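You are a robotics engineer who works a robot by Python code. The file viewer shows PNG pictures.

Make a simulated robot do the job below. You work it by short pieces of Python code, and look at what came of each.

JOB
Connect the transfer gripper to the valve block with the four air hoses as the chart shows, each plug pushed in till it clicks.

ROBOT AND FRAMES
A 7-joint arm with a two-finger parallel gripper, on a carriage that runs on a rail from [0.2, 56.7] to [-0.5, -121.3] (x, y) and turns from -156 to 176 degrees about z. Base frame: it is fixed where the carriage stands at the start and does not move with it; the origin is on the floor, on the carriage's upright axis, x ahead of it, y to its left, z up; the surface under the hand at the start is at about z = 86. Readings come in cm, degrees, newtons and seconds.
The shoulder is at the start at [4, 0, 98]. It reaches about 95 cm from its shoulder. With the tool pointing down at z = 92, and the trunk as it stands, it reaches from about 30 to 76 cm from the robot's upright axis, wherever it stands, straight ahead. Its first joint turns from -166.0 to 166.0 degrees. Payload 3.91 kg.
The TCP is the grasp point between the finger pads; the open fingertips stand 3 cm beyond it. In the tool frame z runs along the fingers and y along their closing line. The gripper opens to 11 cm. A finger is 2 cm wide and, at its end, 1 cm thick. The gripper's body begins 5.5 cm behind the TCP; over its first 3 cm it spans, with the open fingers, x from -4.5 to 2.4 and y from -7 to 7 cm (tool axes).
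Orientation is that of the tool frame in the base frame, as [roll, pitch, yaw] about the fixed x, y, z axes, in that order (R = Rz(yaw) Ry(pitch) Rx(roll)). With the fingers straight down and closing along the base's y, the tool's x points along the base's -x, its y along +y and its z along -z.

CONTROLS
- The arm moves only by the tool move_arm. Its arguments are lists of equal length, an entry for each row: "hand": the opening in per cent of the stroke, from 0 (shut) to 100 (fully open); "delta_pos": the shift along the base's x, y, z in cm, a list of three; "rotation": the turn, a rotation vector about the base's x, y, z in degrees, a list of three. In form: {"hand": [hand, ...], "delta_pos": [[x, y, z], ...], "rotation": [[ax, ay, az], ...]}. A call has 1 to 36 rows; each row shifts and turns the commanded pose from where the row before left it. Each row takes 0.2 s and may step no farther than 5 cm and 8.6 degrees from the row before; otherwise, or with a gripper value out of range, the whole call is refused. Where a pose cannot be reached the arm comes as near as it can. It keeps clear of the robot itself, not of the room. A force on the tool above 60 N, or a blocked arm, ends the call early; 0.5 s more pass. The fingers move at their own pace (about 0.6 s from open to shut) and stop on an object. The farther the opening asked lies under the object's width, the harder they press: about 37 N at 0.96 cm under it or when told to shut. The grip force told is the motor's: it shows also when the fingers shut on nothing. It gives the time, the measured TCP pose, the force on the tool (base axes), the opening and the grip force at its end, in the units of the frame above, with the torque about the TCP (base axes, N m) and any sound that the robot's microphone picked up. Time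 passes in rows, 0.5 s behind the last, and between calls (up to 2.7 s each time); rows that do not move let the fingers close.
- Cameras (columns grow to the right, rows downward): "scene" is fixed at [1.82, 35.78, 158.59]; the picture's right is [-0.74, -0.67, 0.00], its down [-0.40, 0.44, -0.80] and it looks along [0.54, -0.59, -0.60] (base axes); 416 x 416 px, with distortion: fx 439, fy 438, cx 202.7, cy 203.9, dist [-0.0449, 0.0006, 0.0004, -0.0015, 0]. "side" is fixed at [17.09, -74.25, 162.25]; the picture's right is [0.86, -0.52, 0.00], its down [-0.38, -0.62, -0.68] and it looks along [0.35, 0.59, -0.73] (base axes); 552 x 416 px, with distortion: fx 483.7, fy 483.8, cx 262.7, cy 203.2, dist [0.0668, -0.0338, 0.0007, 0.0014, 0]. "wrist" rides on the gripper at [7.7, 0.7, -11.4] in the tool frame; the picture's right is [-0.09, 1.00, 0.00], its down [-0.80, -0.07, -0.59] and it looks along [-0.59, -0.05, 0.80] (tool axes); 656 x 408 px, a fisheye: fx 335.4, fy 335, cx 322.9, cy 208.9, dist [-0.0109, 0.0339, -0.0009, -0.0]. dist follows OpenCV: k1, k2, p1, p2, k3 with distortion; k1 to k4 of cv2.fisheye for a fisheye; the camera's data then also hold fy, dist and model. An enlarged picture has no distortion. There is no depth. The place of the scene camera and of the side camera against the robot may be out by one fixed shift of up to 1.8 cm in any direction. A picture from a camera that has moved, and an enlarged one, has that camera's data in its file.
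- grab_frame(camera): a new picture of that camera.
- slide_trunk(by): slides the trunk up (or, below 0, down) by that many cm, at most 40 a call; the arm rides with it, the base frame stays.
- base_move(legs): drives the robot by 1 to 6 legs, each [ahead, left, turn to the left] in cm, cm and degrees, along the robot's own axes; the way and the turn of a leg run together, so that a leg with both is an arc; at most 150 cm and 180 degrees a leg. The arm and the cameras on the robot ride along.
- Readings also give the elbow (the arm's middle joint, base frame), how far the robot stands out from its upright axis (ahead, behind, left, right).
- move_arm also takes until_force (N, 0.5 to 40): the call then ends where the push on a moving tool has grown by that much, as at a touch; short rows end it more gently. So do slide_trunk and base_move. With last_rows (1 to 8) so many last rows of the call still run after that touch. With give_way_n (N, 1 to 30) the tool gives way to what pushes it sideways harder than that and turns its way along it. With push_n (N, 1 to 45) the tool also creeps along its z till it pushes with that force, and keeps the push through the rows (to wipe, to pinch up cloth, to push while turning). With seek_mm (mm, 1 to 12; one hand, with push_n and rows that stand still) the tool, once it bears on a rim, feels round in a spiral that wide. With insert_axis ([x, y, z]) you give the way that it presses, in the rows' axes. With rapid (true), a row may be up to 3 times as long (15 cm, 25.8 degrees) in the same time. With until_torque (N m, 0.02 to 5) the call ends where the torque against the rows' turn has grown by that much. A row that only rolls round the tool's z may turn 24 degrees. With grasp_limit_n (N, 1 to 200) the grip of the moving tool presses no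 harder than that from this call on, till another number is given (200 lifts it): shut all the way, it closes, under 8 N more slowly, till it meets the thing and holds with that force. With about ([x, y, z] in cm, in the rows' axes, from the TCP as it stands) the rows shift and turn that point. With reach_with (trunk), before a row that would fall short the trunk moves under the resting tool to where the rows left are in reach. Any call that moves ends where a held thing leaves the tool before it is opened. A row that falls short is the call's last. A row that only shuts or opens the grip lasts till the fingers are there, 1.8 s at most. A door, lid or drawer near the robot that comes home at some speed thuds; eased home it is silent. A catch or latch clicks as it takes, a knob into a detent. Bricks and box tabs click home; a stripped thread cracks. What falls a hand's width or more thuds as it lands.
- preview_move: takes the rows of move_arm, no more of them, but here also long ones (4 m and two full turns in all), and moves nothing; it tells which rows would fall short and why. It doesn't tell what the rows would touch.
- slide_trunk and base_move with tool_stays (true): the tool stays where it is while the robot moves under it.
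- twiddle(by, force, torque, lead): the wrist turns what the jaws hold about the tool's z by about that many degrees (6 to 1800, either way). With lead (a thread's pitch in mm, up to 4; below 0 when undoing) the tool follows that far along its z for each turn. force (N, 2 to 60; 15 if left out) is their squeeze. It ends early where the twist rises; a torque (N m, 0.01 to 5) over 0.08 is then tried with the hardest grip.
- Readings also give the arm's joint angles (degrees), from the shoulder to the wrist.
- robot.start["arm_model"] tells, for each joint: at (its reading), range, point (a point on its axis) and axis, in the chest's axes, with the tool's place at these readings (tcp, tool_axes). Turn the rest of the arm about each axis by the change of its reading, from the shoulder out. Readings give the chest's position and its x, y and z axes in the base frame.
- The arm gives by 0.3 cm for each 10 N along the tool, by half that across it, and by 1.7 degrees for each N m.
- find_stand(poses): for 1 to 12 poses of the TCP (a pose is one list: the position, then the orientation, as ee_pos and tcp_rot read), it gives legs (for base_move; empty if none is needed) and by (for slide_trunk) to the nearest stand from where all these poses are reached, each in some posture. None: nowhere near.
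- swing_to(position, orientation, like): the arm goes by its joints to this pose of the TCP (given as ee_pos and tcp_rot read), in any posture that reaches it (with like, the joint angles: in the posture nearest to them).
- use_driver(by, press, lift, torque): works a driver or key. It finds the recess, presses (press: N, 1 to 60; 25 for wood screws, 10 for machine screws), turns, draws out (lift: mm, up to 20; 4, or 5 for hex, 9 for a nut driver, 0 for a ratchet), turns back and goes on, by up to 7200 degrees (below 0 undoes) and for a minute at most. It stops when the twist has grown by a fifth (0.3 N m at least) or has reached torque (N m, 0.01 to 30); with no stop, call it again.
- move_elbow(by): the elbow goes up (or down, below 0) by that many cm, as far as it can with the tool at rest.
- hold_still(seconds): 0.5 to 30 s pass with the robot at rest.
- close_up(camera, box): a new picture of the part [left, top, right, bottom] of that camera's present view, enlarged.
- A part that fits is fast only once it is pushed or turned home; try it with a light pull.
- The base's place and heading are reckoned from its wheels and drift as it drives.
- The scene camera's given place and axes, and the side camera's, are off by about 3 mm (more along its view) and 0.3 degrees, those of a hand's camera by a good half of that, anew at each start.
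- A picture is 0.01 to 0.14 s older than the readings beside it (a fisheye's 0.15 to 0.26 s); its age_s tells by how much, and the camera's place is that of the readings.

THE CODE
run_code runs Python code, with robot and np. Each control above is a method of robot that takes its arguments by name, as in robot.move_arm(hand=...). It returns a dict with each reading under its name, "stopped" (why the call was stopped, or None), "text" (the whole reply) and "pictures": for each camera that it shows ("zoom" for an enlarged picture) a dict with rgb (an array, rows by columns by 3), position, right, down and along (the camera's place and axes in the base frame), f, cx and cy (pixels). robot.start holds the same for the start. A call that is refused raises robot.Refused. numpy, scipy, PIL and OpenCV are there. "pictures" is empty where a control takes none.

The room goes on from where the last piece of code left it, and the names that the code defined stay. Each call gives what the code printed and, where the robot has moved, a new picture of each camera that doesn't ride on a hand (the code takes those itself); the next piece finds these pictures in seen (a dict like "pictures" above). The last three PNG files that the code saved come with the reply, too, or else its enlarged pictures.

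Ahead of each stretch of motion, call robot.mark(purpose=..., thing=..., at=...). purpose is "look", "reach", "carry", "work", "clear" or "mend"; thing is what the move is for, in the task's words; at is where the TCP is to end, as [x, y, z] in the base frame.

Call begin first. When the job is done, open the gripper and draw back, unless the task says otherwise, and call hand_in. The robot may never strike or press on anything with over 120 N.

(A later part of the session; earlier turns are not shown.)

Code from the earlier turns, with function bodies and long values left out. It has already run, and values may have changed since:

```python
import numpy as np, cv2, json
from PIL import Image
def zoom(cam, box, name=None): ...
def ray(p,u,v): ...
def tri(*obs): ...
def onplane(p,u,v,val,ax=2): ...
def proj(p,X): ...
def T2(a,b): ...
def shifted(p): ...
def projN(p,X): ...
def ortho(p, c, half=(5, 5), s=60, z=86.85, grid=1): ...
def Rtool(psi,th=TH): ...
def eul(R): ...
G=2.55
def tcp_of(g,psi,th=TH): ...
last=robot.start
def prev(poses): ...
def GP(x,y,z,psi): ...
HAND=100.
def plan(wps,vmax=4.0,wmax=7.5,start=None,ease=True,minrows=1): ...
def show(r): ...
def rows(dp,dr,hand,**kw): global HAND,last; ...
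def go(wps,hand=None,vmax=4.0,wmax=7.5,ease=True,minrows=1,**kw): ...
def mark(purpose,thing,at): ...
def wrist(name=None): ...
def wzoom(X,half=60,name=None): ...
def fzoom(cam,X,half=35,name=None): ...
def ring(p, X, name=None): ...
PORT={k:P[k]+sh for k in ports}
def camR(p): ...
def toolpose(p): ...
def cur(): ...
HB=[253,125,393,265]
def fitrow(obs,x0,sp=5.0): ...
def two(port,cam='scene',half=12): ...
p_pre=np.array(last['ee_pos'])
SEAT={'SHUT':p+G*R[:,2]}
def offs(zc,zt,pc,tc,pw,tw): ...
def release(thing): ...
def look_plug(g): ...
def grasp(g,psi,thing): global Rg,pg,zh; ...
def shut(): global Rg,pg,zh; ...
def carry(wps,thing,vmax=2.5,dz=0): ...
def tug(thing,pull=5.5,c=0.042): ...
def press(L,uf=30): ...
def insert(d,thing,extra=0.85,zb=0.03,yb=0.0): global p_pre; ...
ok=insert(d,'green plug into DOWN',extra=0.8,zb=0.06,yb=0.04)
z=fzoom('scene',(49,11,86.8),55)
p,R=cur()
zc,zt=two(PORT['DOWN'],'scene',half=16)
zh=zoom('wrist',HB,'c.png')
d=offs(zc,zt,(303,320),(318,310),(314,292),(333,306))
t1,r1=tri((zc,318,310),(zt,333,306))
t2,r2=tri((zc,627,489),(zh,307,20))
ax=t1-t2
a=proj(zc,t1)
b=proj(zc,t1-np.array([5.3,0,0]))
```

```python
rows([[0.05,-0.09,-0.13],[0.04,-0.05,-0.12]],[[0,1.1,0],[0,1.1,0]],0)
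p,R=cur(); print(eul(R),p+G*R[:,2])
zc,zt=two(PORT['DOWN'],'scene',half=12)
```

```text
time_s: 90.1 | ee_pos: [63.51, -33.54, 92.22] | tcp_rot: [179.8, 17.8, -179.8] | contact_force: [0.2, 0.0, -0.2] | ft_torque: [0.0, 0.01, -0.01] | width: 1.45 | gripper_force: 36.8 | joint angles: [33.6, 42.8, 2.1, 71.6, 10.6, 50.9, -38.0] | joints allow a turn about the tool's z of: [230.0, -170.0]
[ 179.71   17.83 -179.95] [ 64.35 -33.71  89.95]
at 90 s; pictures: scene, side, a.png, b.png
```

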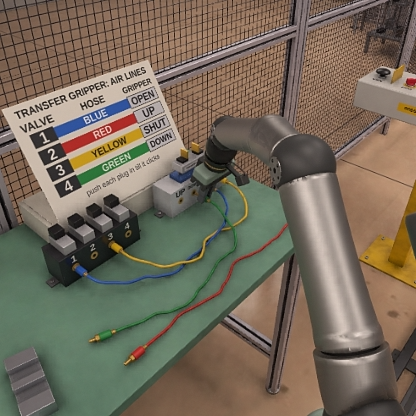

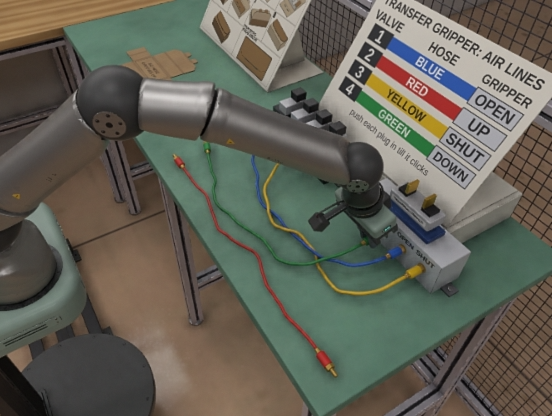

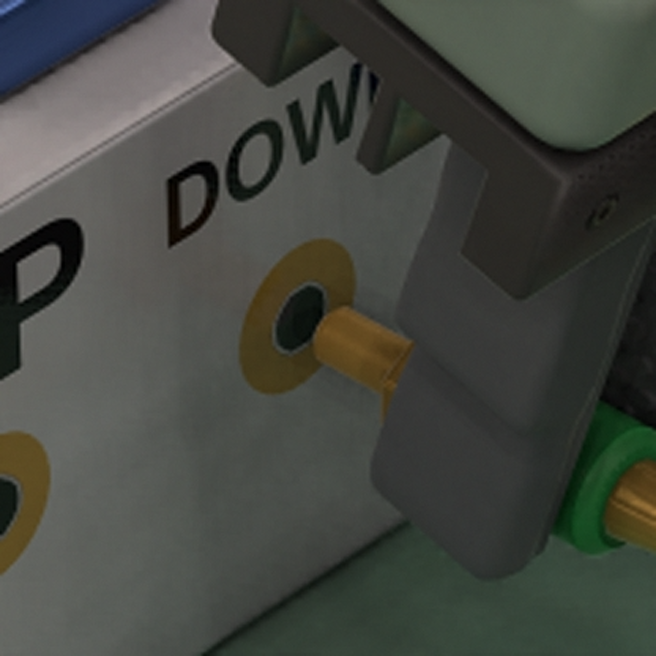

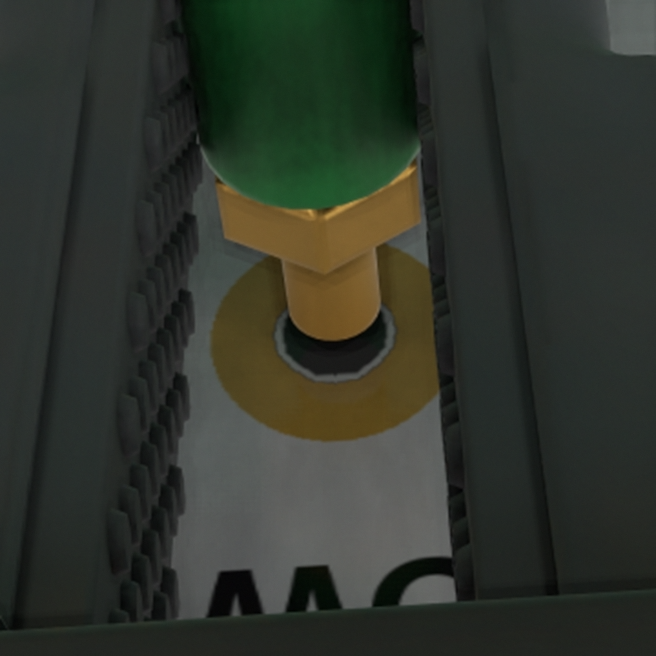

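```python
def insert(d,thing,extra=0.85,zb=0.0,yb=0.0):
    global p_pre
    p,R=cur(); mark('work',thing,p+np.array([d[0]+1.4,d[1],d[2]]))
    p_pre=np.array(last['ee_pos'])
    L1=d[0]+0.85; a=max(0.0,min(0.5,d[0]-0.45)); n=int(np.ceil((L1-a)/0.3))
    dp=([[a*0.5,(d[1]+yb)*0.6,(d[2]+zb)*0.6],[a*0.5,(d[1]+yb)*0.4,(d[2]+zb)*0.4]] if a>0 or abs(d[1])+abs(d[2])>0.1 else [])+[[(L1-a)/n,0,0]]*n
    r=rows(dp,[[0,0,0]]*len(dp),0,until_force=12)
    went=np.array(last['ee_pos'])-p_pre; print('phase 1 went',went,'of',L1)
    if r['stopped'] or went[0]<d[0]+0.35 or r['contact_force'][0]<-9: return False
    return press(0.55+extra,uf=24)
d=offs(zc,zt,(301,318),(329,334),(336,334),(333,306))
assert abs(d[1])<0.15 and abs(d[2])<0.15
ok=insert(d,'green plug into DOWN',extra=0.8)
if ok: held,SEAT['DOWN']=tug('green plug in DOWN',pull=5)
zc,zt=two(PORT['DOWN'],'scene')
```

```text
port [ 68.47 -33.65  89.59] [0.03, 0.03] tip [ 68.03 -33.64  89.61] [0.01, 0.01] port-tip [ 0.44 -0.01 -0.02] tip in tool [-3.39  0.06  4.  ]
time_s: 91.5 | ee_pos: [64.58, -33.63, 92.53] | tcp_rot: [179.7, 17.7, -179.8] | contact_force: [-3.6, 1.3, -1.2] | ft_torque: [0.03, 0.05, 0.06] | width: 1.45 | gripper_force: 37.3 | joint angles: [32.9, 44.5, 1.9, 68.6, 10.3, 52.3, -37.2] | joints allow a turn about the tool's z of: [230.0, -170.0]
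phase 1 went [ 1.07 -0.09  0.31] of 1.2895609513226902
time_s: 93.1 | ee_pos: [65.37, -33.61, 92.4] | tcp_rot: [179.6, 17.0, -179.9] | contact_force: [-18.6, 3.7, 2.2] | ft_torque: [0.12, 0.4, 0.06] | width: 1.45 | gripper_force: 37.2 | joint angles: [32.2, 46.2, 1.6, 65.2, 9.8, 54.7, -36.3] | joints allow a turn about the tool's z of: [230.0, -160.0] | heard: snap
went [ 1.86 -0.07  0.18]
time_s: 94.2 | ee_pos: [65.2, -33.52, 92.48] | tcp_rot: [179.9, 18.4, -179.8] | contact_force: [4.9, 1.5, 3.2] | mean force: [4.62, 1.04, 1.09] | ft_torque: [0.02, -0.13, 0.0] | width: 1.44 | gripper_force: 37.0 | joint angles: [32.7, 45.1, 2.0, 67.4, 10.4, 52.2, -36.9] | joints allow a turn about the tool's z of: [230.0, -160.0]
back 0.9912000000000001 moved -0.1700000000000017 held True G [ 66.09 -33.6   89.93]
at 94 s; pictures: scene, side, a.png, b.png
```

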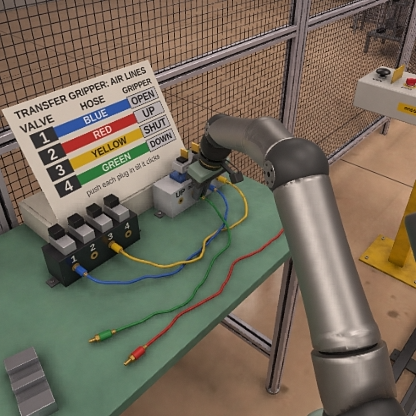

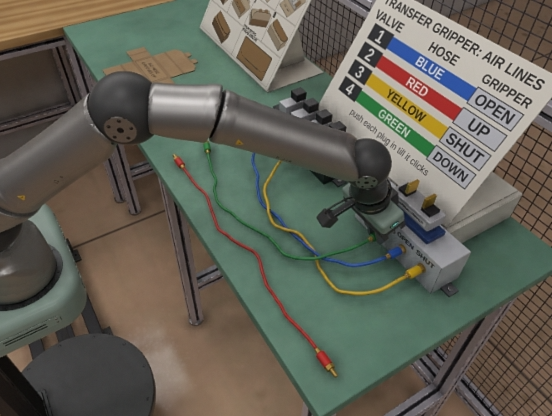

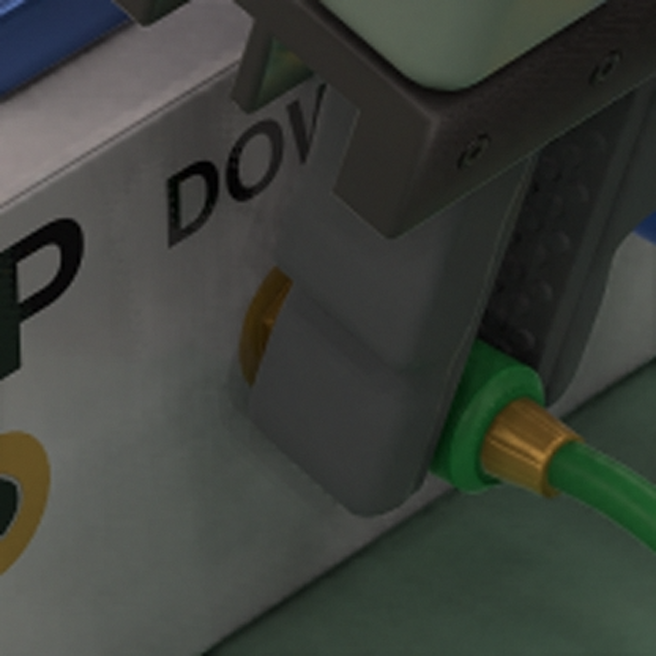

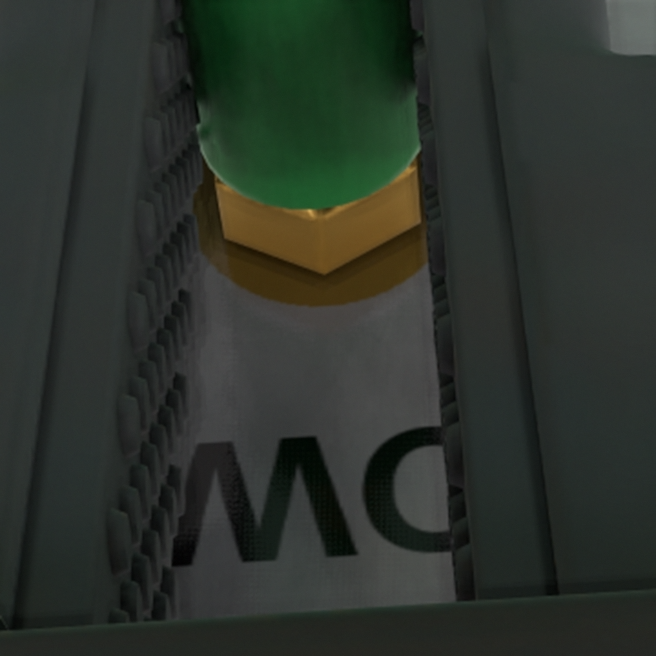

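```python
z=fzoom('scene',(49,11,86.8),55)
Image.fromarray(ortho(z,(49,10),(10,9),35,z=86.85,grid=1)).save('c.png')
release('green plug in DOWN')
g=np.array([51.1,10.2,86.82])
mark('reach','green hose, valve-side plug',tcp_of(g,72))
wps=[GP(64.4,-33.5,94.3,0),GP(58,-20,97,18),GP(51.5,6,94.5,65),GP(51.0,9.8,90.6,72)]
print(prev(wps+[GP(*g,72)])['text'])
go(wps,vmax=4)
z1=look_plug(g)
```

```text
time_s: 95.0 | ee_pos: [65.23, -33.57, 92.34] | tcp_rot: [179.9, 17.7, -179.8] | contact_force: [-0.2, 1.1, 0.2] | ft_torque: [0.02, -0.01, 0.0] | width: 3.35 | gripper_force: 0.1 | joint angles: [32.5, 45.5, 1.8, 66.7, 10.0, 53.1, -36.7] | joints allow a turn about the tool's z of: [230.0, -160.0]
every row is in reach
time_s: 98.5 | ee_pos: [50.8, 8.99, 93.27] | tcp_rot: [-179.8, 20.3, -107.8] | contact_force: [-0.4, 0.5, 0.4] | ft_torque: [0.02, -0.01, 0.02] | width: 3.35 | gripper_force: 0.0 | joint angles: [21.5, 19.2, 28.7, 113.6, 14.1, 42.0, -76.8] | joints allow a turn about the tool's z of: [270.0, -160.0]
[50.77  8.83 93.23] [-179.78   20.07 -107.95] G [51.05  9.66 90.83]
at 98 s; pictures: scene, side, c.png, a.png, b.png
```

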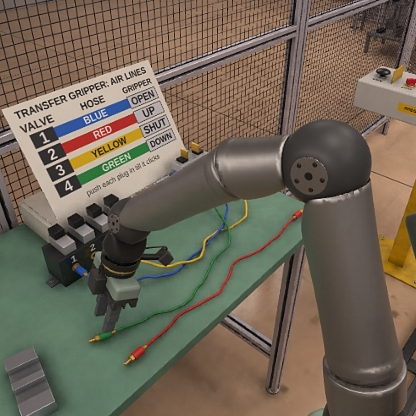

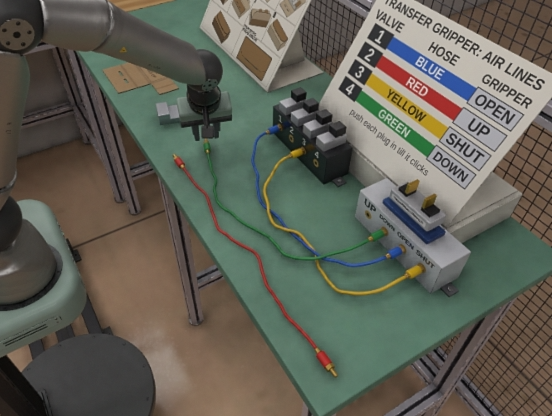

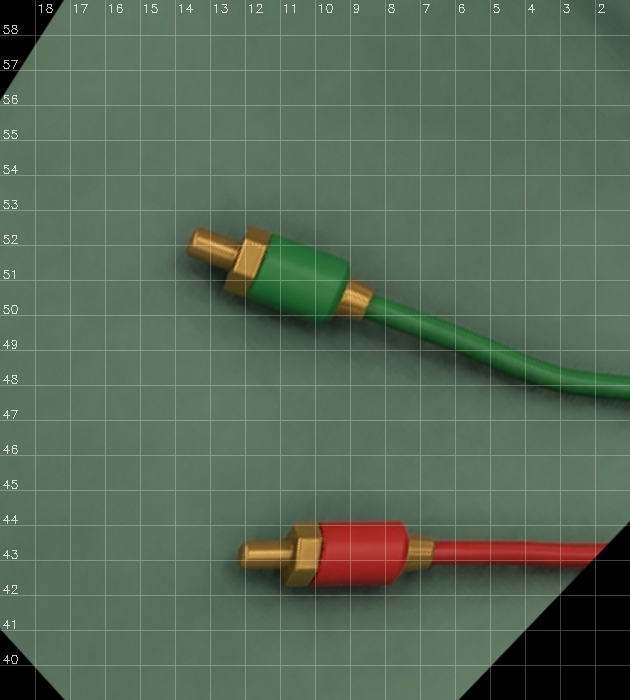

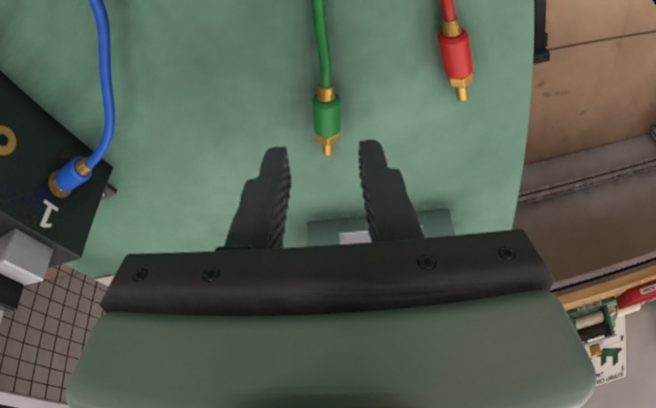

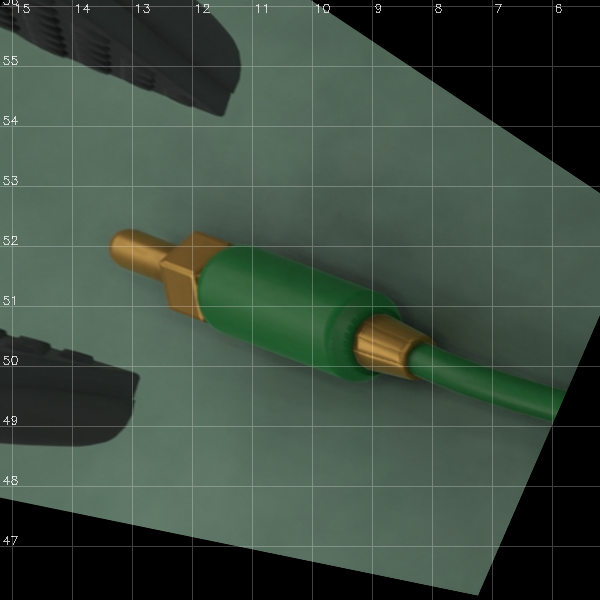

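```python
grasp(np.array([50.8,10.0,86.8]),69,'green hose, valve-side plug')
shut()
if 1.3<last['width']<1.6:
    carry([GP(52,9,90.3,61),GP(58,2.5,95.5,30),GP(60.5,-7.5,95,4),GP(61.8,-10.5,90.5,0),GP(63.7,-10.52,89.95,0)],'green hose, valve-side plug',vmax=2.7)
    zc,zt=two(PORT['4'],'side'); zoom('wrist',HB,'c.png')
```

```text
time_s: 100.6 | ee_pos: [50.33, 9.35, 89.17] | tcp_rot: [-179.9, 20.4, -111.0] | contact_force: [-1.2, -0.2, 3.0] | ft_torque: [0.04, 0.06, 0.04] | width: 3.34 | gripper_force: 0.4 | joint angles: [19.8, 22.5, 27.7, 117.0, 13.9, 34.4, -74.7] | joints allow a turn about the tool's z of: [280.0, -160.0]
G [50.82 10.26 86.72] ee z 86.77
time_s: 101.2 | ee_pos: [50.31, 9.34, 89.18] | tcp_rot: [-179.9, 20.5, -110.9] | contact_force: [-1.5, -0.4, 3.3] | mean force: [-0.94, 0.13, 3.17] | ft_torque: [0.08, 0.0, 0.05] | width: 1.44 | gripper_force: 37.1 | joint angles: [20.0, 22.6, 27.8, 117.0, 14.0, 34.4, -74.9] | joints allow a turn about the tool's z of: [280.0, -160.0]
G [50.8  10.25 86.73] [ 180.     20.2  -110.99]
15 rows
time_s: 104.6 | ee_pos: [62.84, -10.55, 92.17] | tcp_rot: [-179.9, 20.2, -179.9] | contact_force: [-0.2, 0.0, -0.7] | ft_torque: [0.01, 0.0, -0.02] | width: 1.44 | gripper_force: 36.9 | joint angles: [13.0, 28.7, 2.0, 97.3, 5.1, 34.3, -15.1] | joints allow a turn about the tool's z of: [230.0, -210.0]
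[-179.91   19.99 -179.9 ] G [ 63.89 -10.53  89.69]
at 105 s; pictures: scene, side, a.png, b.png, c.png
```

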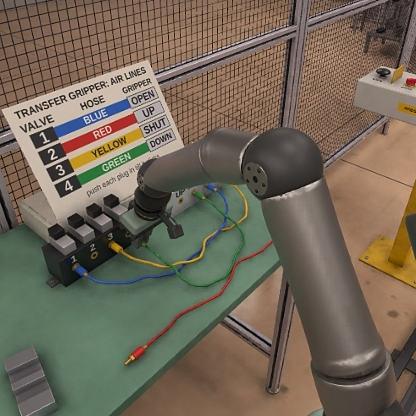

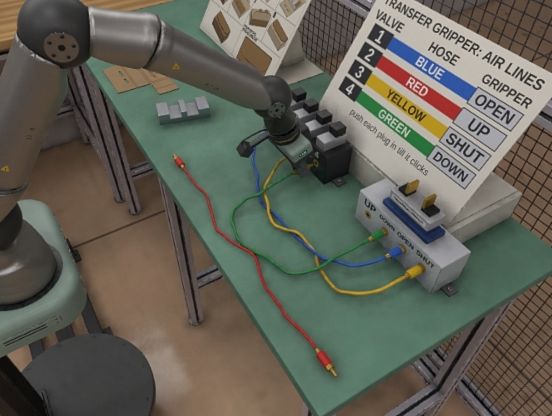

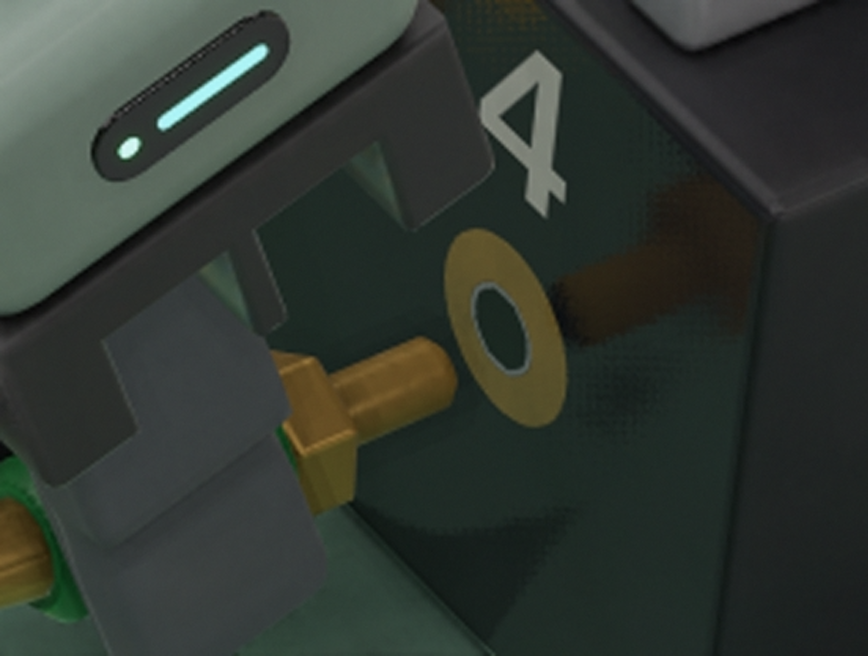

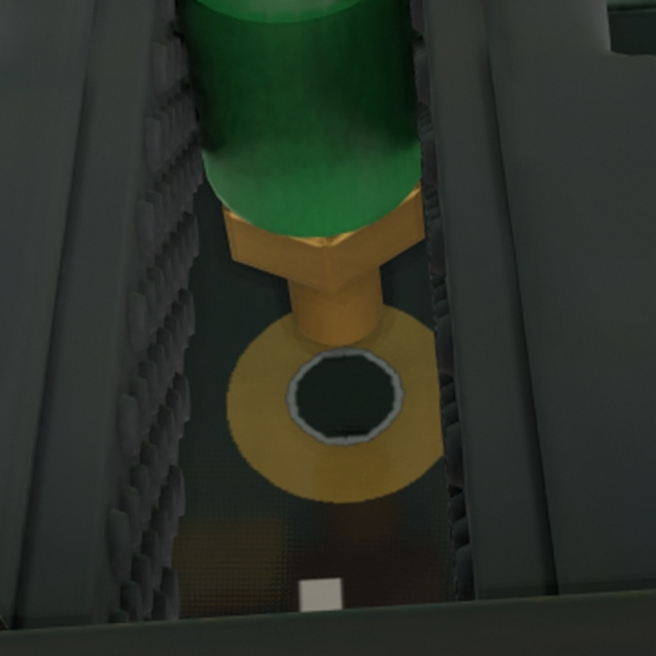

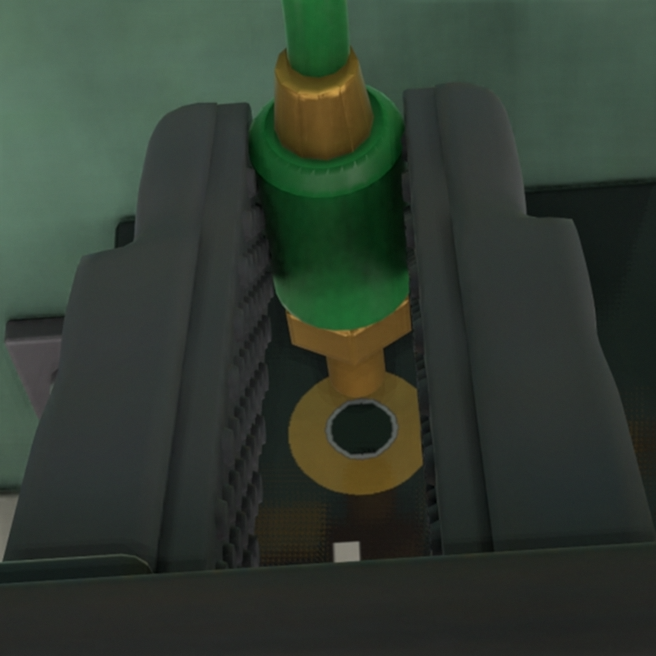

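```python
d=offs(zc,zt,(501,329),(445,368),(345,397),(338,311))
def closein(d,thing,gap=0.35):
    p,R=cur(); mark('work',thing,p+np.array([d[0]+1.4,d[1],d[2]]))
    a=max(0,d[0]-gap)
    rows([[a*0.5,d[1]*0.6,d[2]*0.55],[a*0.5,d[1]*0.4,d[2]*0.35]],[[0,0,0]]*2,0,until_force=6)
closein(d,'green plug into valve port 4')
zc,zt=two(PORT['4'],'side')
```

```text
port [ 68.03 -10.41  90.06] [0.02, 0.02] tip [ 67.43 -10.38  89.73] [0.1, 0.1] port-tip [ 0.59 -0.03  0.33] tip in tool [-3.35  0.15  3.73]
time_s: 105.3 | ee_pos: [63.04, -10.54, 92.64] | tcp_rot: [-179.9, 20.2, -179.9] | contact_force: [0.1, 0.3, -0.8] | ft_torque: [0.02, -0.04, 0.01] | width: 1.44 | gripper_force: 36.7 | joint angles: [13.0, 28.6, 2.0, 96.8, 5.1, 34.9, -15.1] | joints allow a turn about the tool's z of: [230.0, -200.0]
at 105 s; pictures: scene, side, a.png, b.png
```

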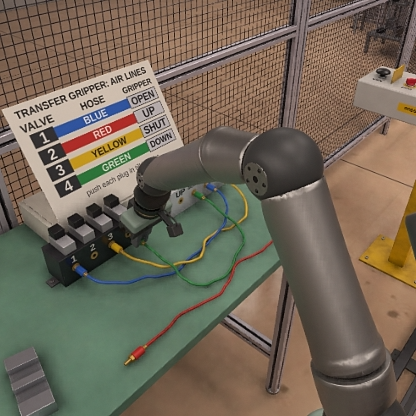

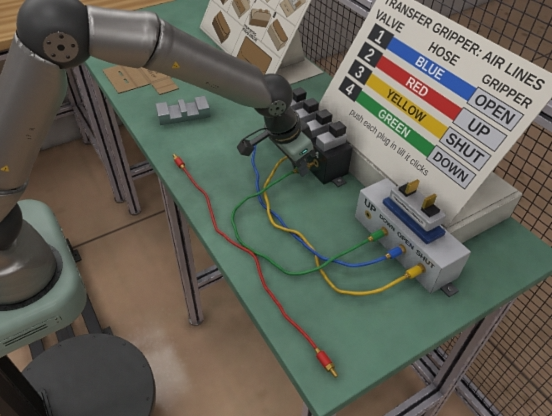

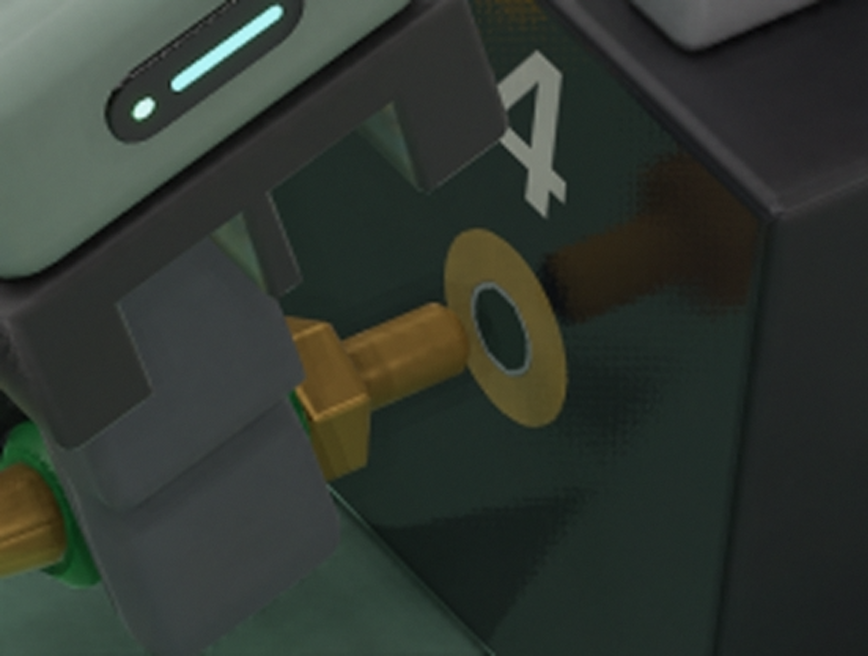

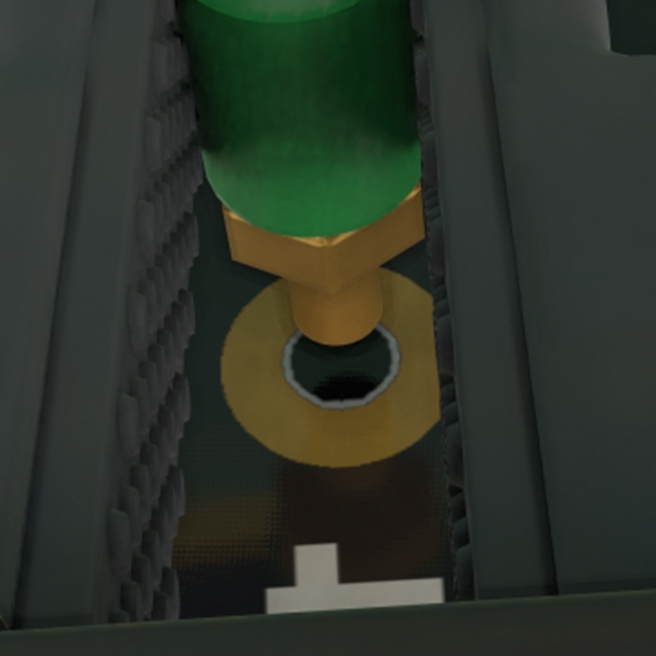

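```python
zt_old=zt
last=robot.hold_still(seconds=0.5); show(last)
zc,zt=two(PORT['4'],'side')
print(zt['age_s'], zt['position'], zt_old['position'])
```

```text
time_s: 105.8 | ee_pos: [63.04, -10.54, 92.64] | tcp_rot: [-179.9, 20.2, -179.9] | contact_force: [-0.1, 0.1, -0.4] | mean force: [0.09, 0.15, -0.43] | ft_torque: [0.0, 0.0, 0.03] | width: 1.44 | gripper_force: 37.1 | joint angles: [13.0, 28.6, 2.0, 96.8, 5.1, 34.8, -15.1]
0.254 [ 51.86  -9.87 100.57] [ 51.86  -9.87 100.58]
at 106 s; pictures: scene, side, a.png, b.png
```

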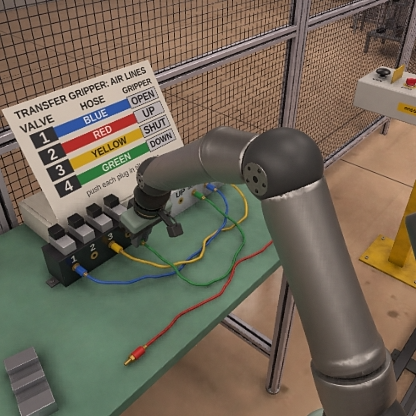

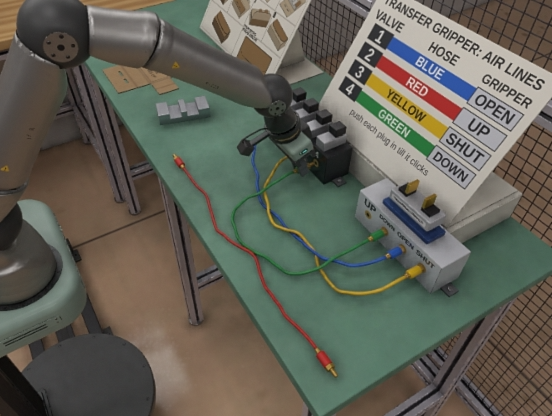

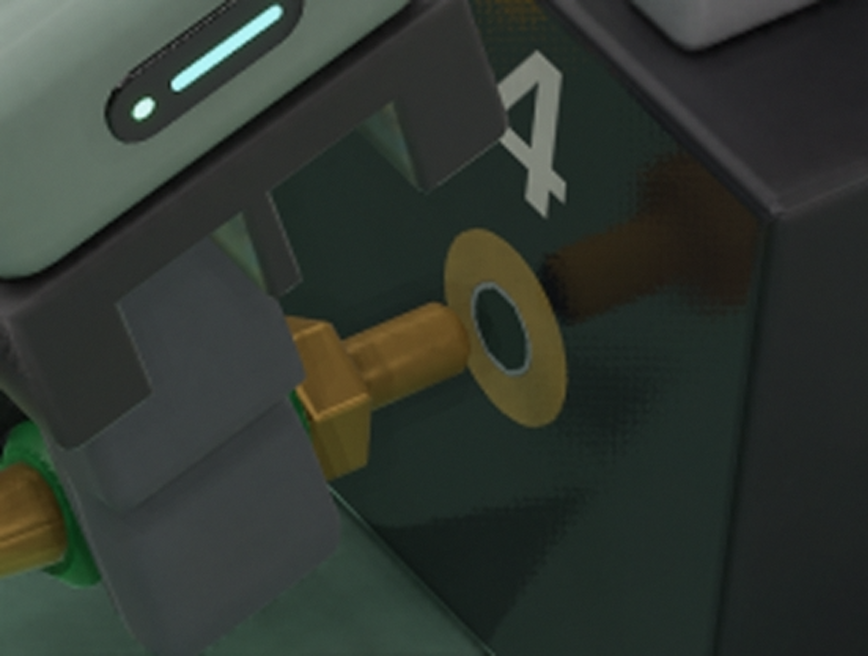

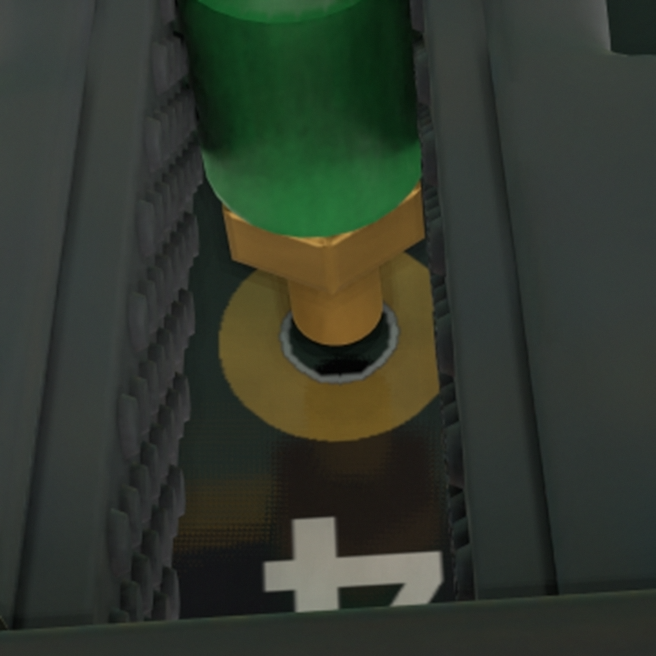

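```python
d=offs(zc,zt,(501,329),(457,333),(339,334),(338,311))
assert abs(d[1])<0.15 and abs(d[2])<0.25
d[2]*=0.7
ok=insert(d,'green plug into valve port 4',extra=0.75)
if ok: held,SEAT['4']=tug('green plug in port 4',pull=4.5)
zc,zt=two(PORT['4'],'side')
z=fzoom('scene',(43,9,86.8),55)
Image.fromarray(ortho(z,(44,9),(8,9),35,z=86.85,grid=1)).save('c.png')
```

```text
port [ 68.   -10.43  89.99] [0.09, 0.09] tip [ 67.51 -10.41  90.12] [0.11, 0.11] port-tip [ 0.49 -0.03 -0.13] tip in tool [-3.41  0.15  3.79]
time_s: 107.5 | ee_pos: [64.33, -10.56, 92.35] | tcp_rot: [-179.9, 20.0, -180.0] | contact_force: [-2.8, 0.2, -0.2] | ft_torque: [-0.02, 0.07, 0.0] | width: 1.44 | gripper_force: 37.1 | joint angles: [12.5, 30.5, 1.8, 93.8, 4.8, 36.1, -14.6] | joints allow a turn about the tool's z of: [220.0, -200.0]
phase 1 went [ 1.29 -0.02 -0.29] of 1.3409752953262228
time_s: 109.3 | ee_pos: [65.08, -10.64, 92.38] | tcp_rot: [179.8, 19.2, -180.0] | contact_force: [-19.5, 2.3, 1.5] | ft_torque: [0.03, 0.28, 0.0] | width: 1.44 | gripper_force: 36.9 | joint angles: [12.2, 31.9, 1.6, 91.3, 4.6, 38.1, -14.1] | joints allow a turn about the tool's z of: [220.0, -200.0] | heard: snap
went [ 2.04 -0.1  -0.26]
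time_s: 110.4 | ee_pos: [64.99, -10.6, 92.35] | tcp_rot: [180.0, 20.3, -179.8] | contact_force: [4.9, 1.9, -1.0] | mean force: [5.27, 0.91, -1.18] | ft_torque: [0.0, -0.05, 0.04] | width: 1.44 | gripper_force: 36.9 | joint angles: [12.5, 31.2, 1.9, 92.8, 4.9, 36.1, -14.6] | joints allow a turn about the tool's z of: [220.0, -200.0]
back 1.008 moved -0.09000000000000341 held True G [ 65.99 -10.53  89.99]
at 110 s; pictures: scene, side, a.png, b.png, c.png
```

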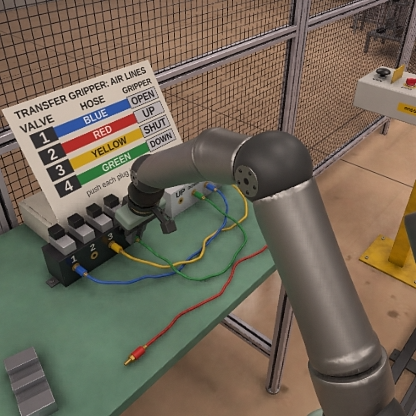

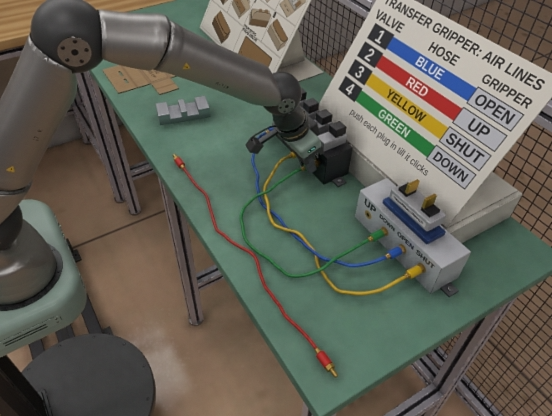

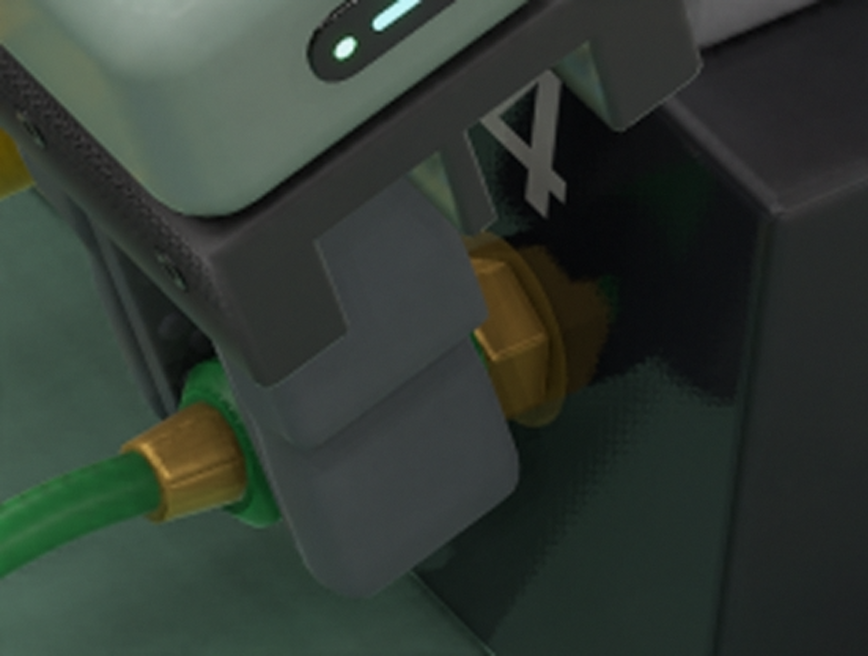

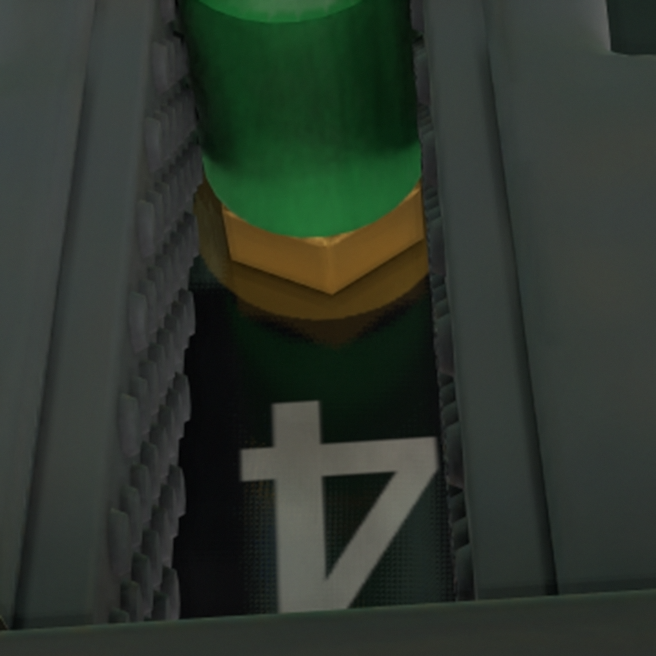

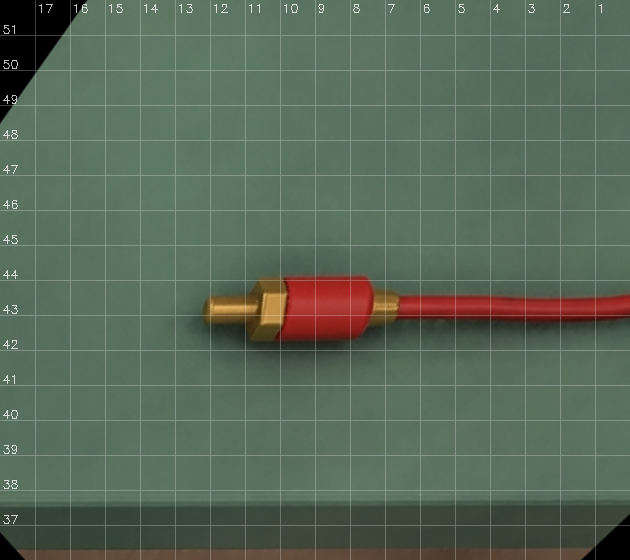

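```python
release('green plug in port 4')
g=np.array([43.1,8.55,86.82])
mark('reach','red hose, valve-side plug',tcp_of(g,90))
wps=[GP(64.5,-10.5,94.3,0),GP(55,-3,96,36),GP(44.5,6.8,93.5,82),GP(43.1,8.2,90.6,90)]
pr=prev(wps+[GP(*g,90)])['text']; print(pr); assert 'every row' in pr
dp,dr=plan(wps,3.7); rows(np.r_[dp,np.zeros((1,3))],np.r_[dr,np.zeros((1,3))],HAND)
z1=look_plug(g)
```

```text
time_s: 111.1 | ee_pos: [64.94, -10.65, 92.37] | tcp_rot: [-179.7, 20.0, -179.8] | contact_force: [-0.3, 0.1, 0.5] | ft_torque: [0.01, 0.02, 0.0] | width: 3.36 | gripper_force: 0.0 | joint angles: [12.2, 31.3, 1.6, 92.6, 4.5, 36.5, -14.3] | joints allow a turn about the tool's z of: [220.0, -200.0]
every row is in reach
time_s: 114.7 | ee_pos: [42.93, 7.3, 93.15] | tcp_rot: [179.8, 20.2, -90.1] | contact_force: [-0.2, 0.9, 0.4] | ft_torque: [0.03, 0.04, 0.01] | width: 3.36 | gripper_force: 0.0 | joint angles: [25.5, 11.4, 28.4, 124.0, 20.4, 47.0, -101.6] | joints allow a turn about the tool's z of: [280.0, -150.0]
[43.01  7.45 93.01] [179.83  20.07 -90.24] G [43.01  8.33 90.62]
at 115 s; pictures: scene, side, a.png, b.png
```

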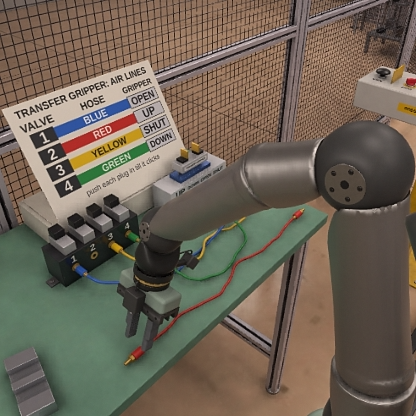

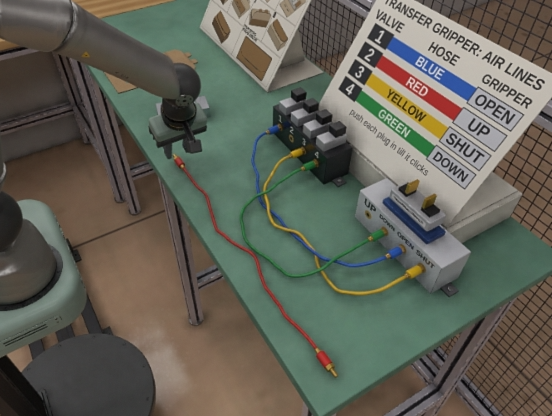

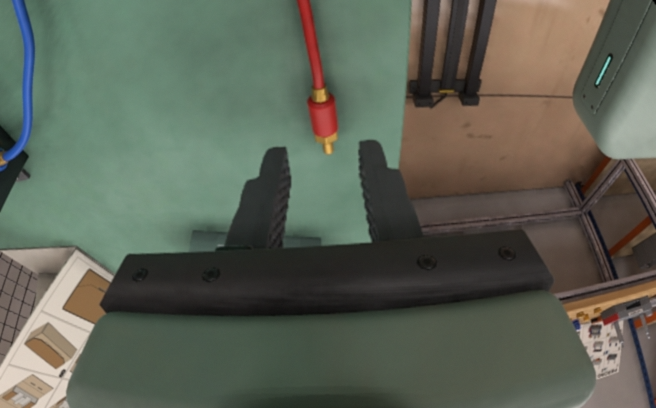

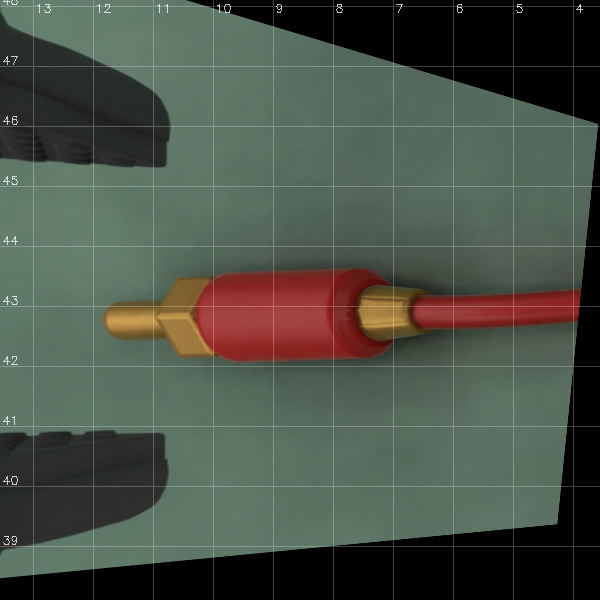

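```python
def carry(wps,thing,vmax=2.5,dz=0):
    mark('carry',thing,wps[-1][0])
    p,R=cur(); p=(p+np.array(last['ee_pos']))/2; p[2]+=dz
    pr=prev(wps)['text']; assert 'every row' in pr, pr
    dp,dr=plan(wps,vmax,7.0,start=(p,R)); print(len(dp),'rows')
    rows(np.r_[dp,np.zeros((2,3))],np.r_[dr,np.zeros((2,3))],0)
    p,R=cur(); print(eul(R),'G',p+G*R[:,2])
grasp(np.array([42.86,8.25,86.82]),91.5,'red hose, valve-side plug')
shut()
if 1.3<last['width']<1.6:
    carry([GP(44.3,7.8,90.3,82),GP(52,5.5,95,46),GP(59,0.8,94,8),GP(61.8,-0.5,90.5,0),GP(63.7,-0.5,89.95,0)],'red hose, valve-side plug',vmax=2.7,dz=-0.03*max(0,last['mean force'][2]))
    zc,zt=two(PORT['2'],'side'); zoom('wrist',HB,'c.png')
```

```text
time_s: 116.6 | ee_pos: [42.78, 7.24, 89.17] | tcp_rot: [-180.0, 20.2, -88.6] | contact_force: [-0.9, -0.2, -0.1] | ft_torque: [0.0, 0.0, 0.0] | width: 3.36 | gripper_force: 0.1 | joint angles: [24.8, 16.3, 28.2, 126.0, 19.4, 40.9, -103.9] | joints allow a turn about the tool's z of: [290.0, -150.0]
G [42.9   8.04 86.73] ee z 86.77
time_s: 117.2 | ee_pos: [42.78, 7.24, 89.2] | tcp_rot: [-179.9, 20.2, -88.6] | contact_force: [0.1, 0.5, 0.6] | mean force: [-0.04, -0.1, -0.18] | ft_torque: [-0.01, 0.0, -0.01] | width: 1.46 | gripper_force: 36.8 | joint angles: [24.8, 16.3, 28.2, 126.0, 19.4, 40.9, -103.9] | joints allow a turn about the tool's z of: [290.0, -150.0]
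G [42.9   8.04 86.75] [-179.99   19.99  -88.66]
17 rows
time_s: 121.1 | ee_pos: [62.86, -0.4, 92.33] | tcp_rot: [179.8, 20.2, -179.7] | contact_force: [-1.1, 1.1, -0.5] | mean force: [-0.08, 0.15, -0.14] | ft_torque: [-0.04, 0.03, -0.02] | width: 1.45 | gripper_force: 36.7 | joint angles: [2.4, 27.1, 2.4, 99.8, -1.1, 33.0, 0.0] | joints allow a turn about the tool's z of: [220.0, -220.0]
[ 179.73   20.02 -179.74] G [63.64 -0.35 90.  ]
at 124 s; pictures: scene, side, a.png, b.png, c.png
```

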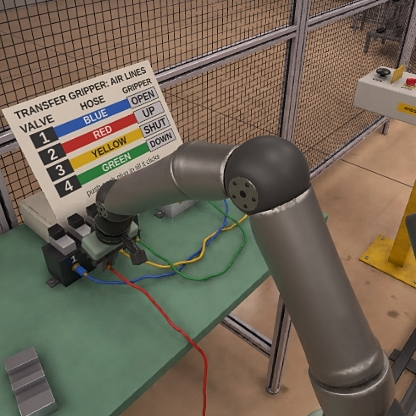

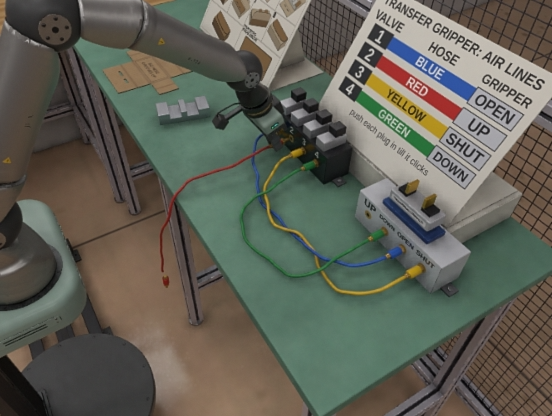

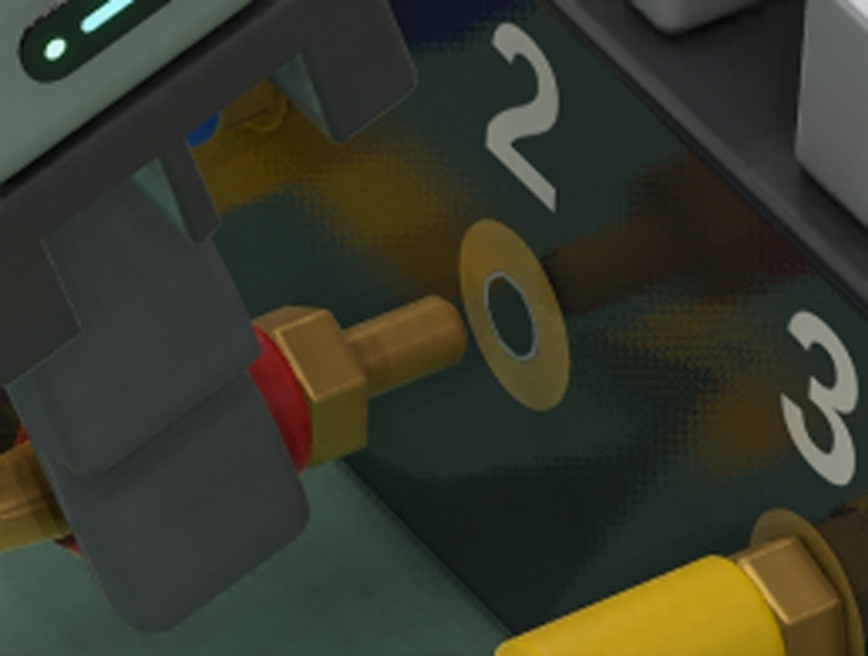

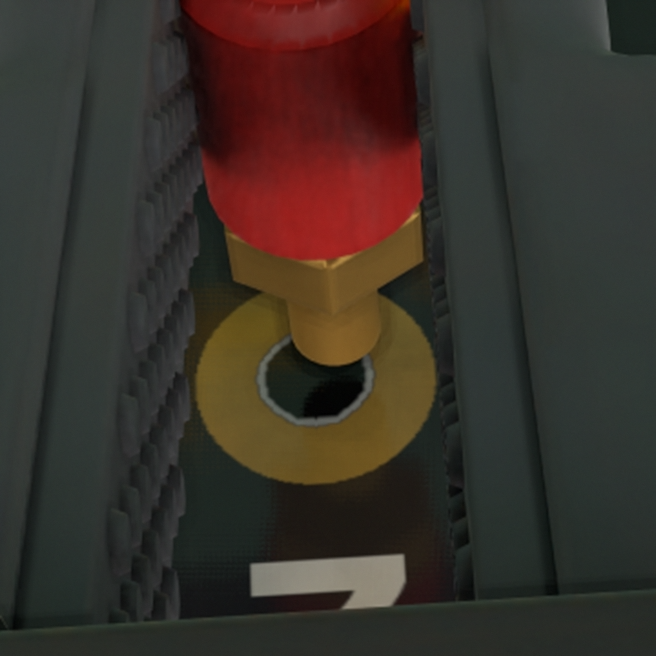

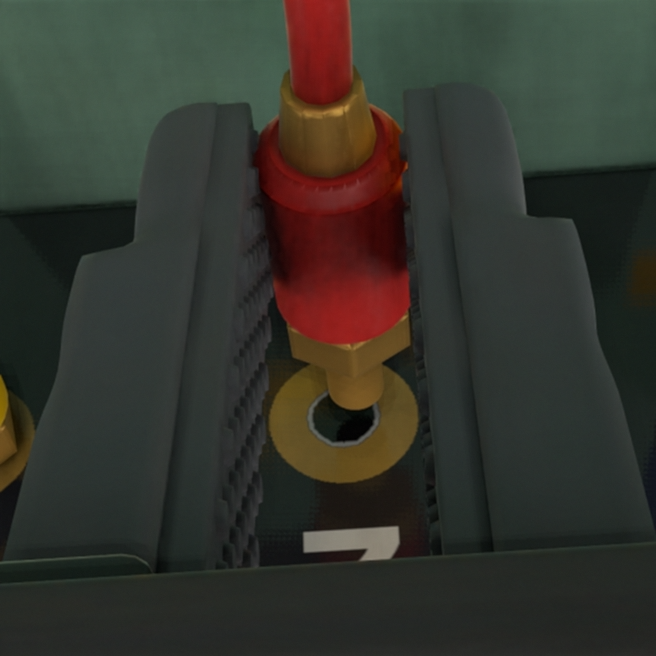

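```python
d=offs(zc,zt,(511,317),(454,325),(316,379),(336,331))
assert abs(d[1])<0.3 and abs(d[2])<0.15
ok=insert(d,'red plug into valve port 2',extra=0.75)
if ok: held,SEAT['2']=tug('red plug in port 2',pull=4.5)
zc,zt=two(PORT['2'],'side')
zs=shifted(zoom('side',[110,170,270,330],'c.png'))
```

```text
port [68.06 -0.42 90.01] [0.04, 0.04] tip [67.54 -0.22 89.95] [0.07, 0.07] port-tip [ 0.53 -0.21  0.06] tip in tool [-3.66  0.09  3.94]
time_s: 128.8 | ee_pos: [63.99, -0.58, 92.36] | tcp_rot: [179.9, 20.1, -179.6] | contact_force: [-4.4, 0.5, 0.2] | ft_torque: [0.01, 0.06, 0.03] | width: 1.45 | gripper_force: 36.9 | joint angles: [2.6, 28.6, 2.5, 97.0, -1.0, 34.4, -0.4] | joints allow a turn about the tool's z of: [220.0, -220.0]
phase 1 went [ 1.13 -0.18  0.03] of 1.3771311113852733
time_s: 130.6 | ee_pos: [64.81, -0.59, 92.44] | tcp_rot: [179.7, 19.3, -180.0] | contact_force: [-18.2, 2.0, 3.1] | ft_torque: [0.04, 0.19, 0.05] | width: 1.45 | gripper_force: 37.3 | joint angles: [2.4, 30.1, 2.3, 94.4, -1.0, 36.2, 0.0] | joints allow a turn about the tool's z of: [210.0, -210.0] | heard: snap
went [ 1.95 -0.19  0.11]
time_s: 132.2 | ee_pos: [64.78, -0.64, 92.48] | tcp_rot: [179.5, 20.4, -179.8] | contact_force: [6.8, 2.6, -1.8] | mean force: [7.33, 2.05, -2.09] | ft_torque: [0.04, -0.07, 0.09] | width: 1.45 | gripper_force: 37.0 | joint angles: [2.6, 29.4, 2.4, 95.7, -0.9, 34.5, -0.2] | joints allow a turn about the tool's z of: [220.0, -210.0]
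back 0.9534 moved -0.030000000000001137 held True G [65.59 -0.64 89.94]
at 134 s; pictures: scene, side, a.png, b.png, c.png
```

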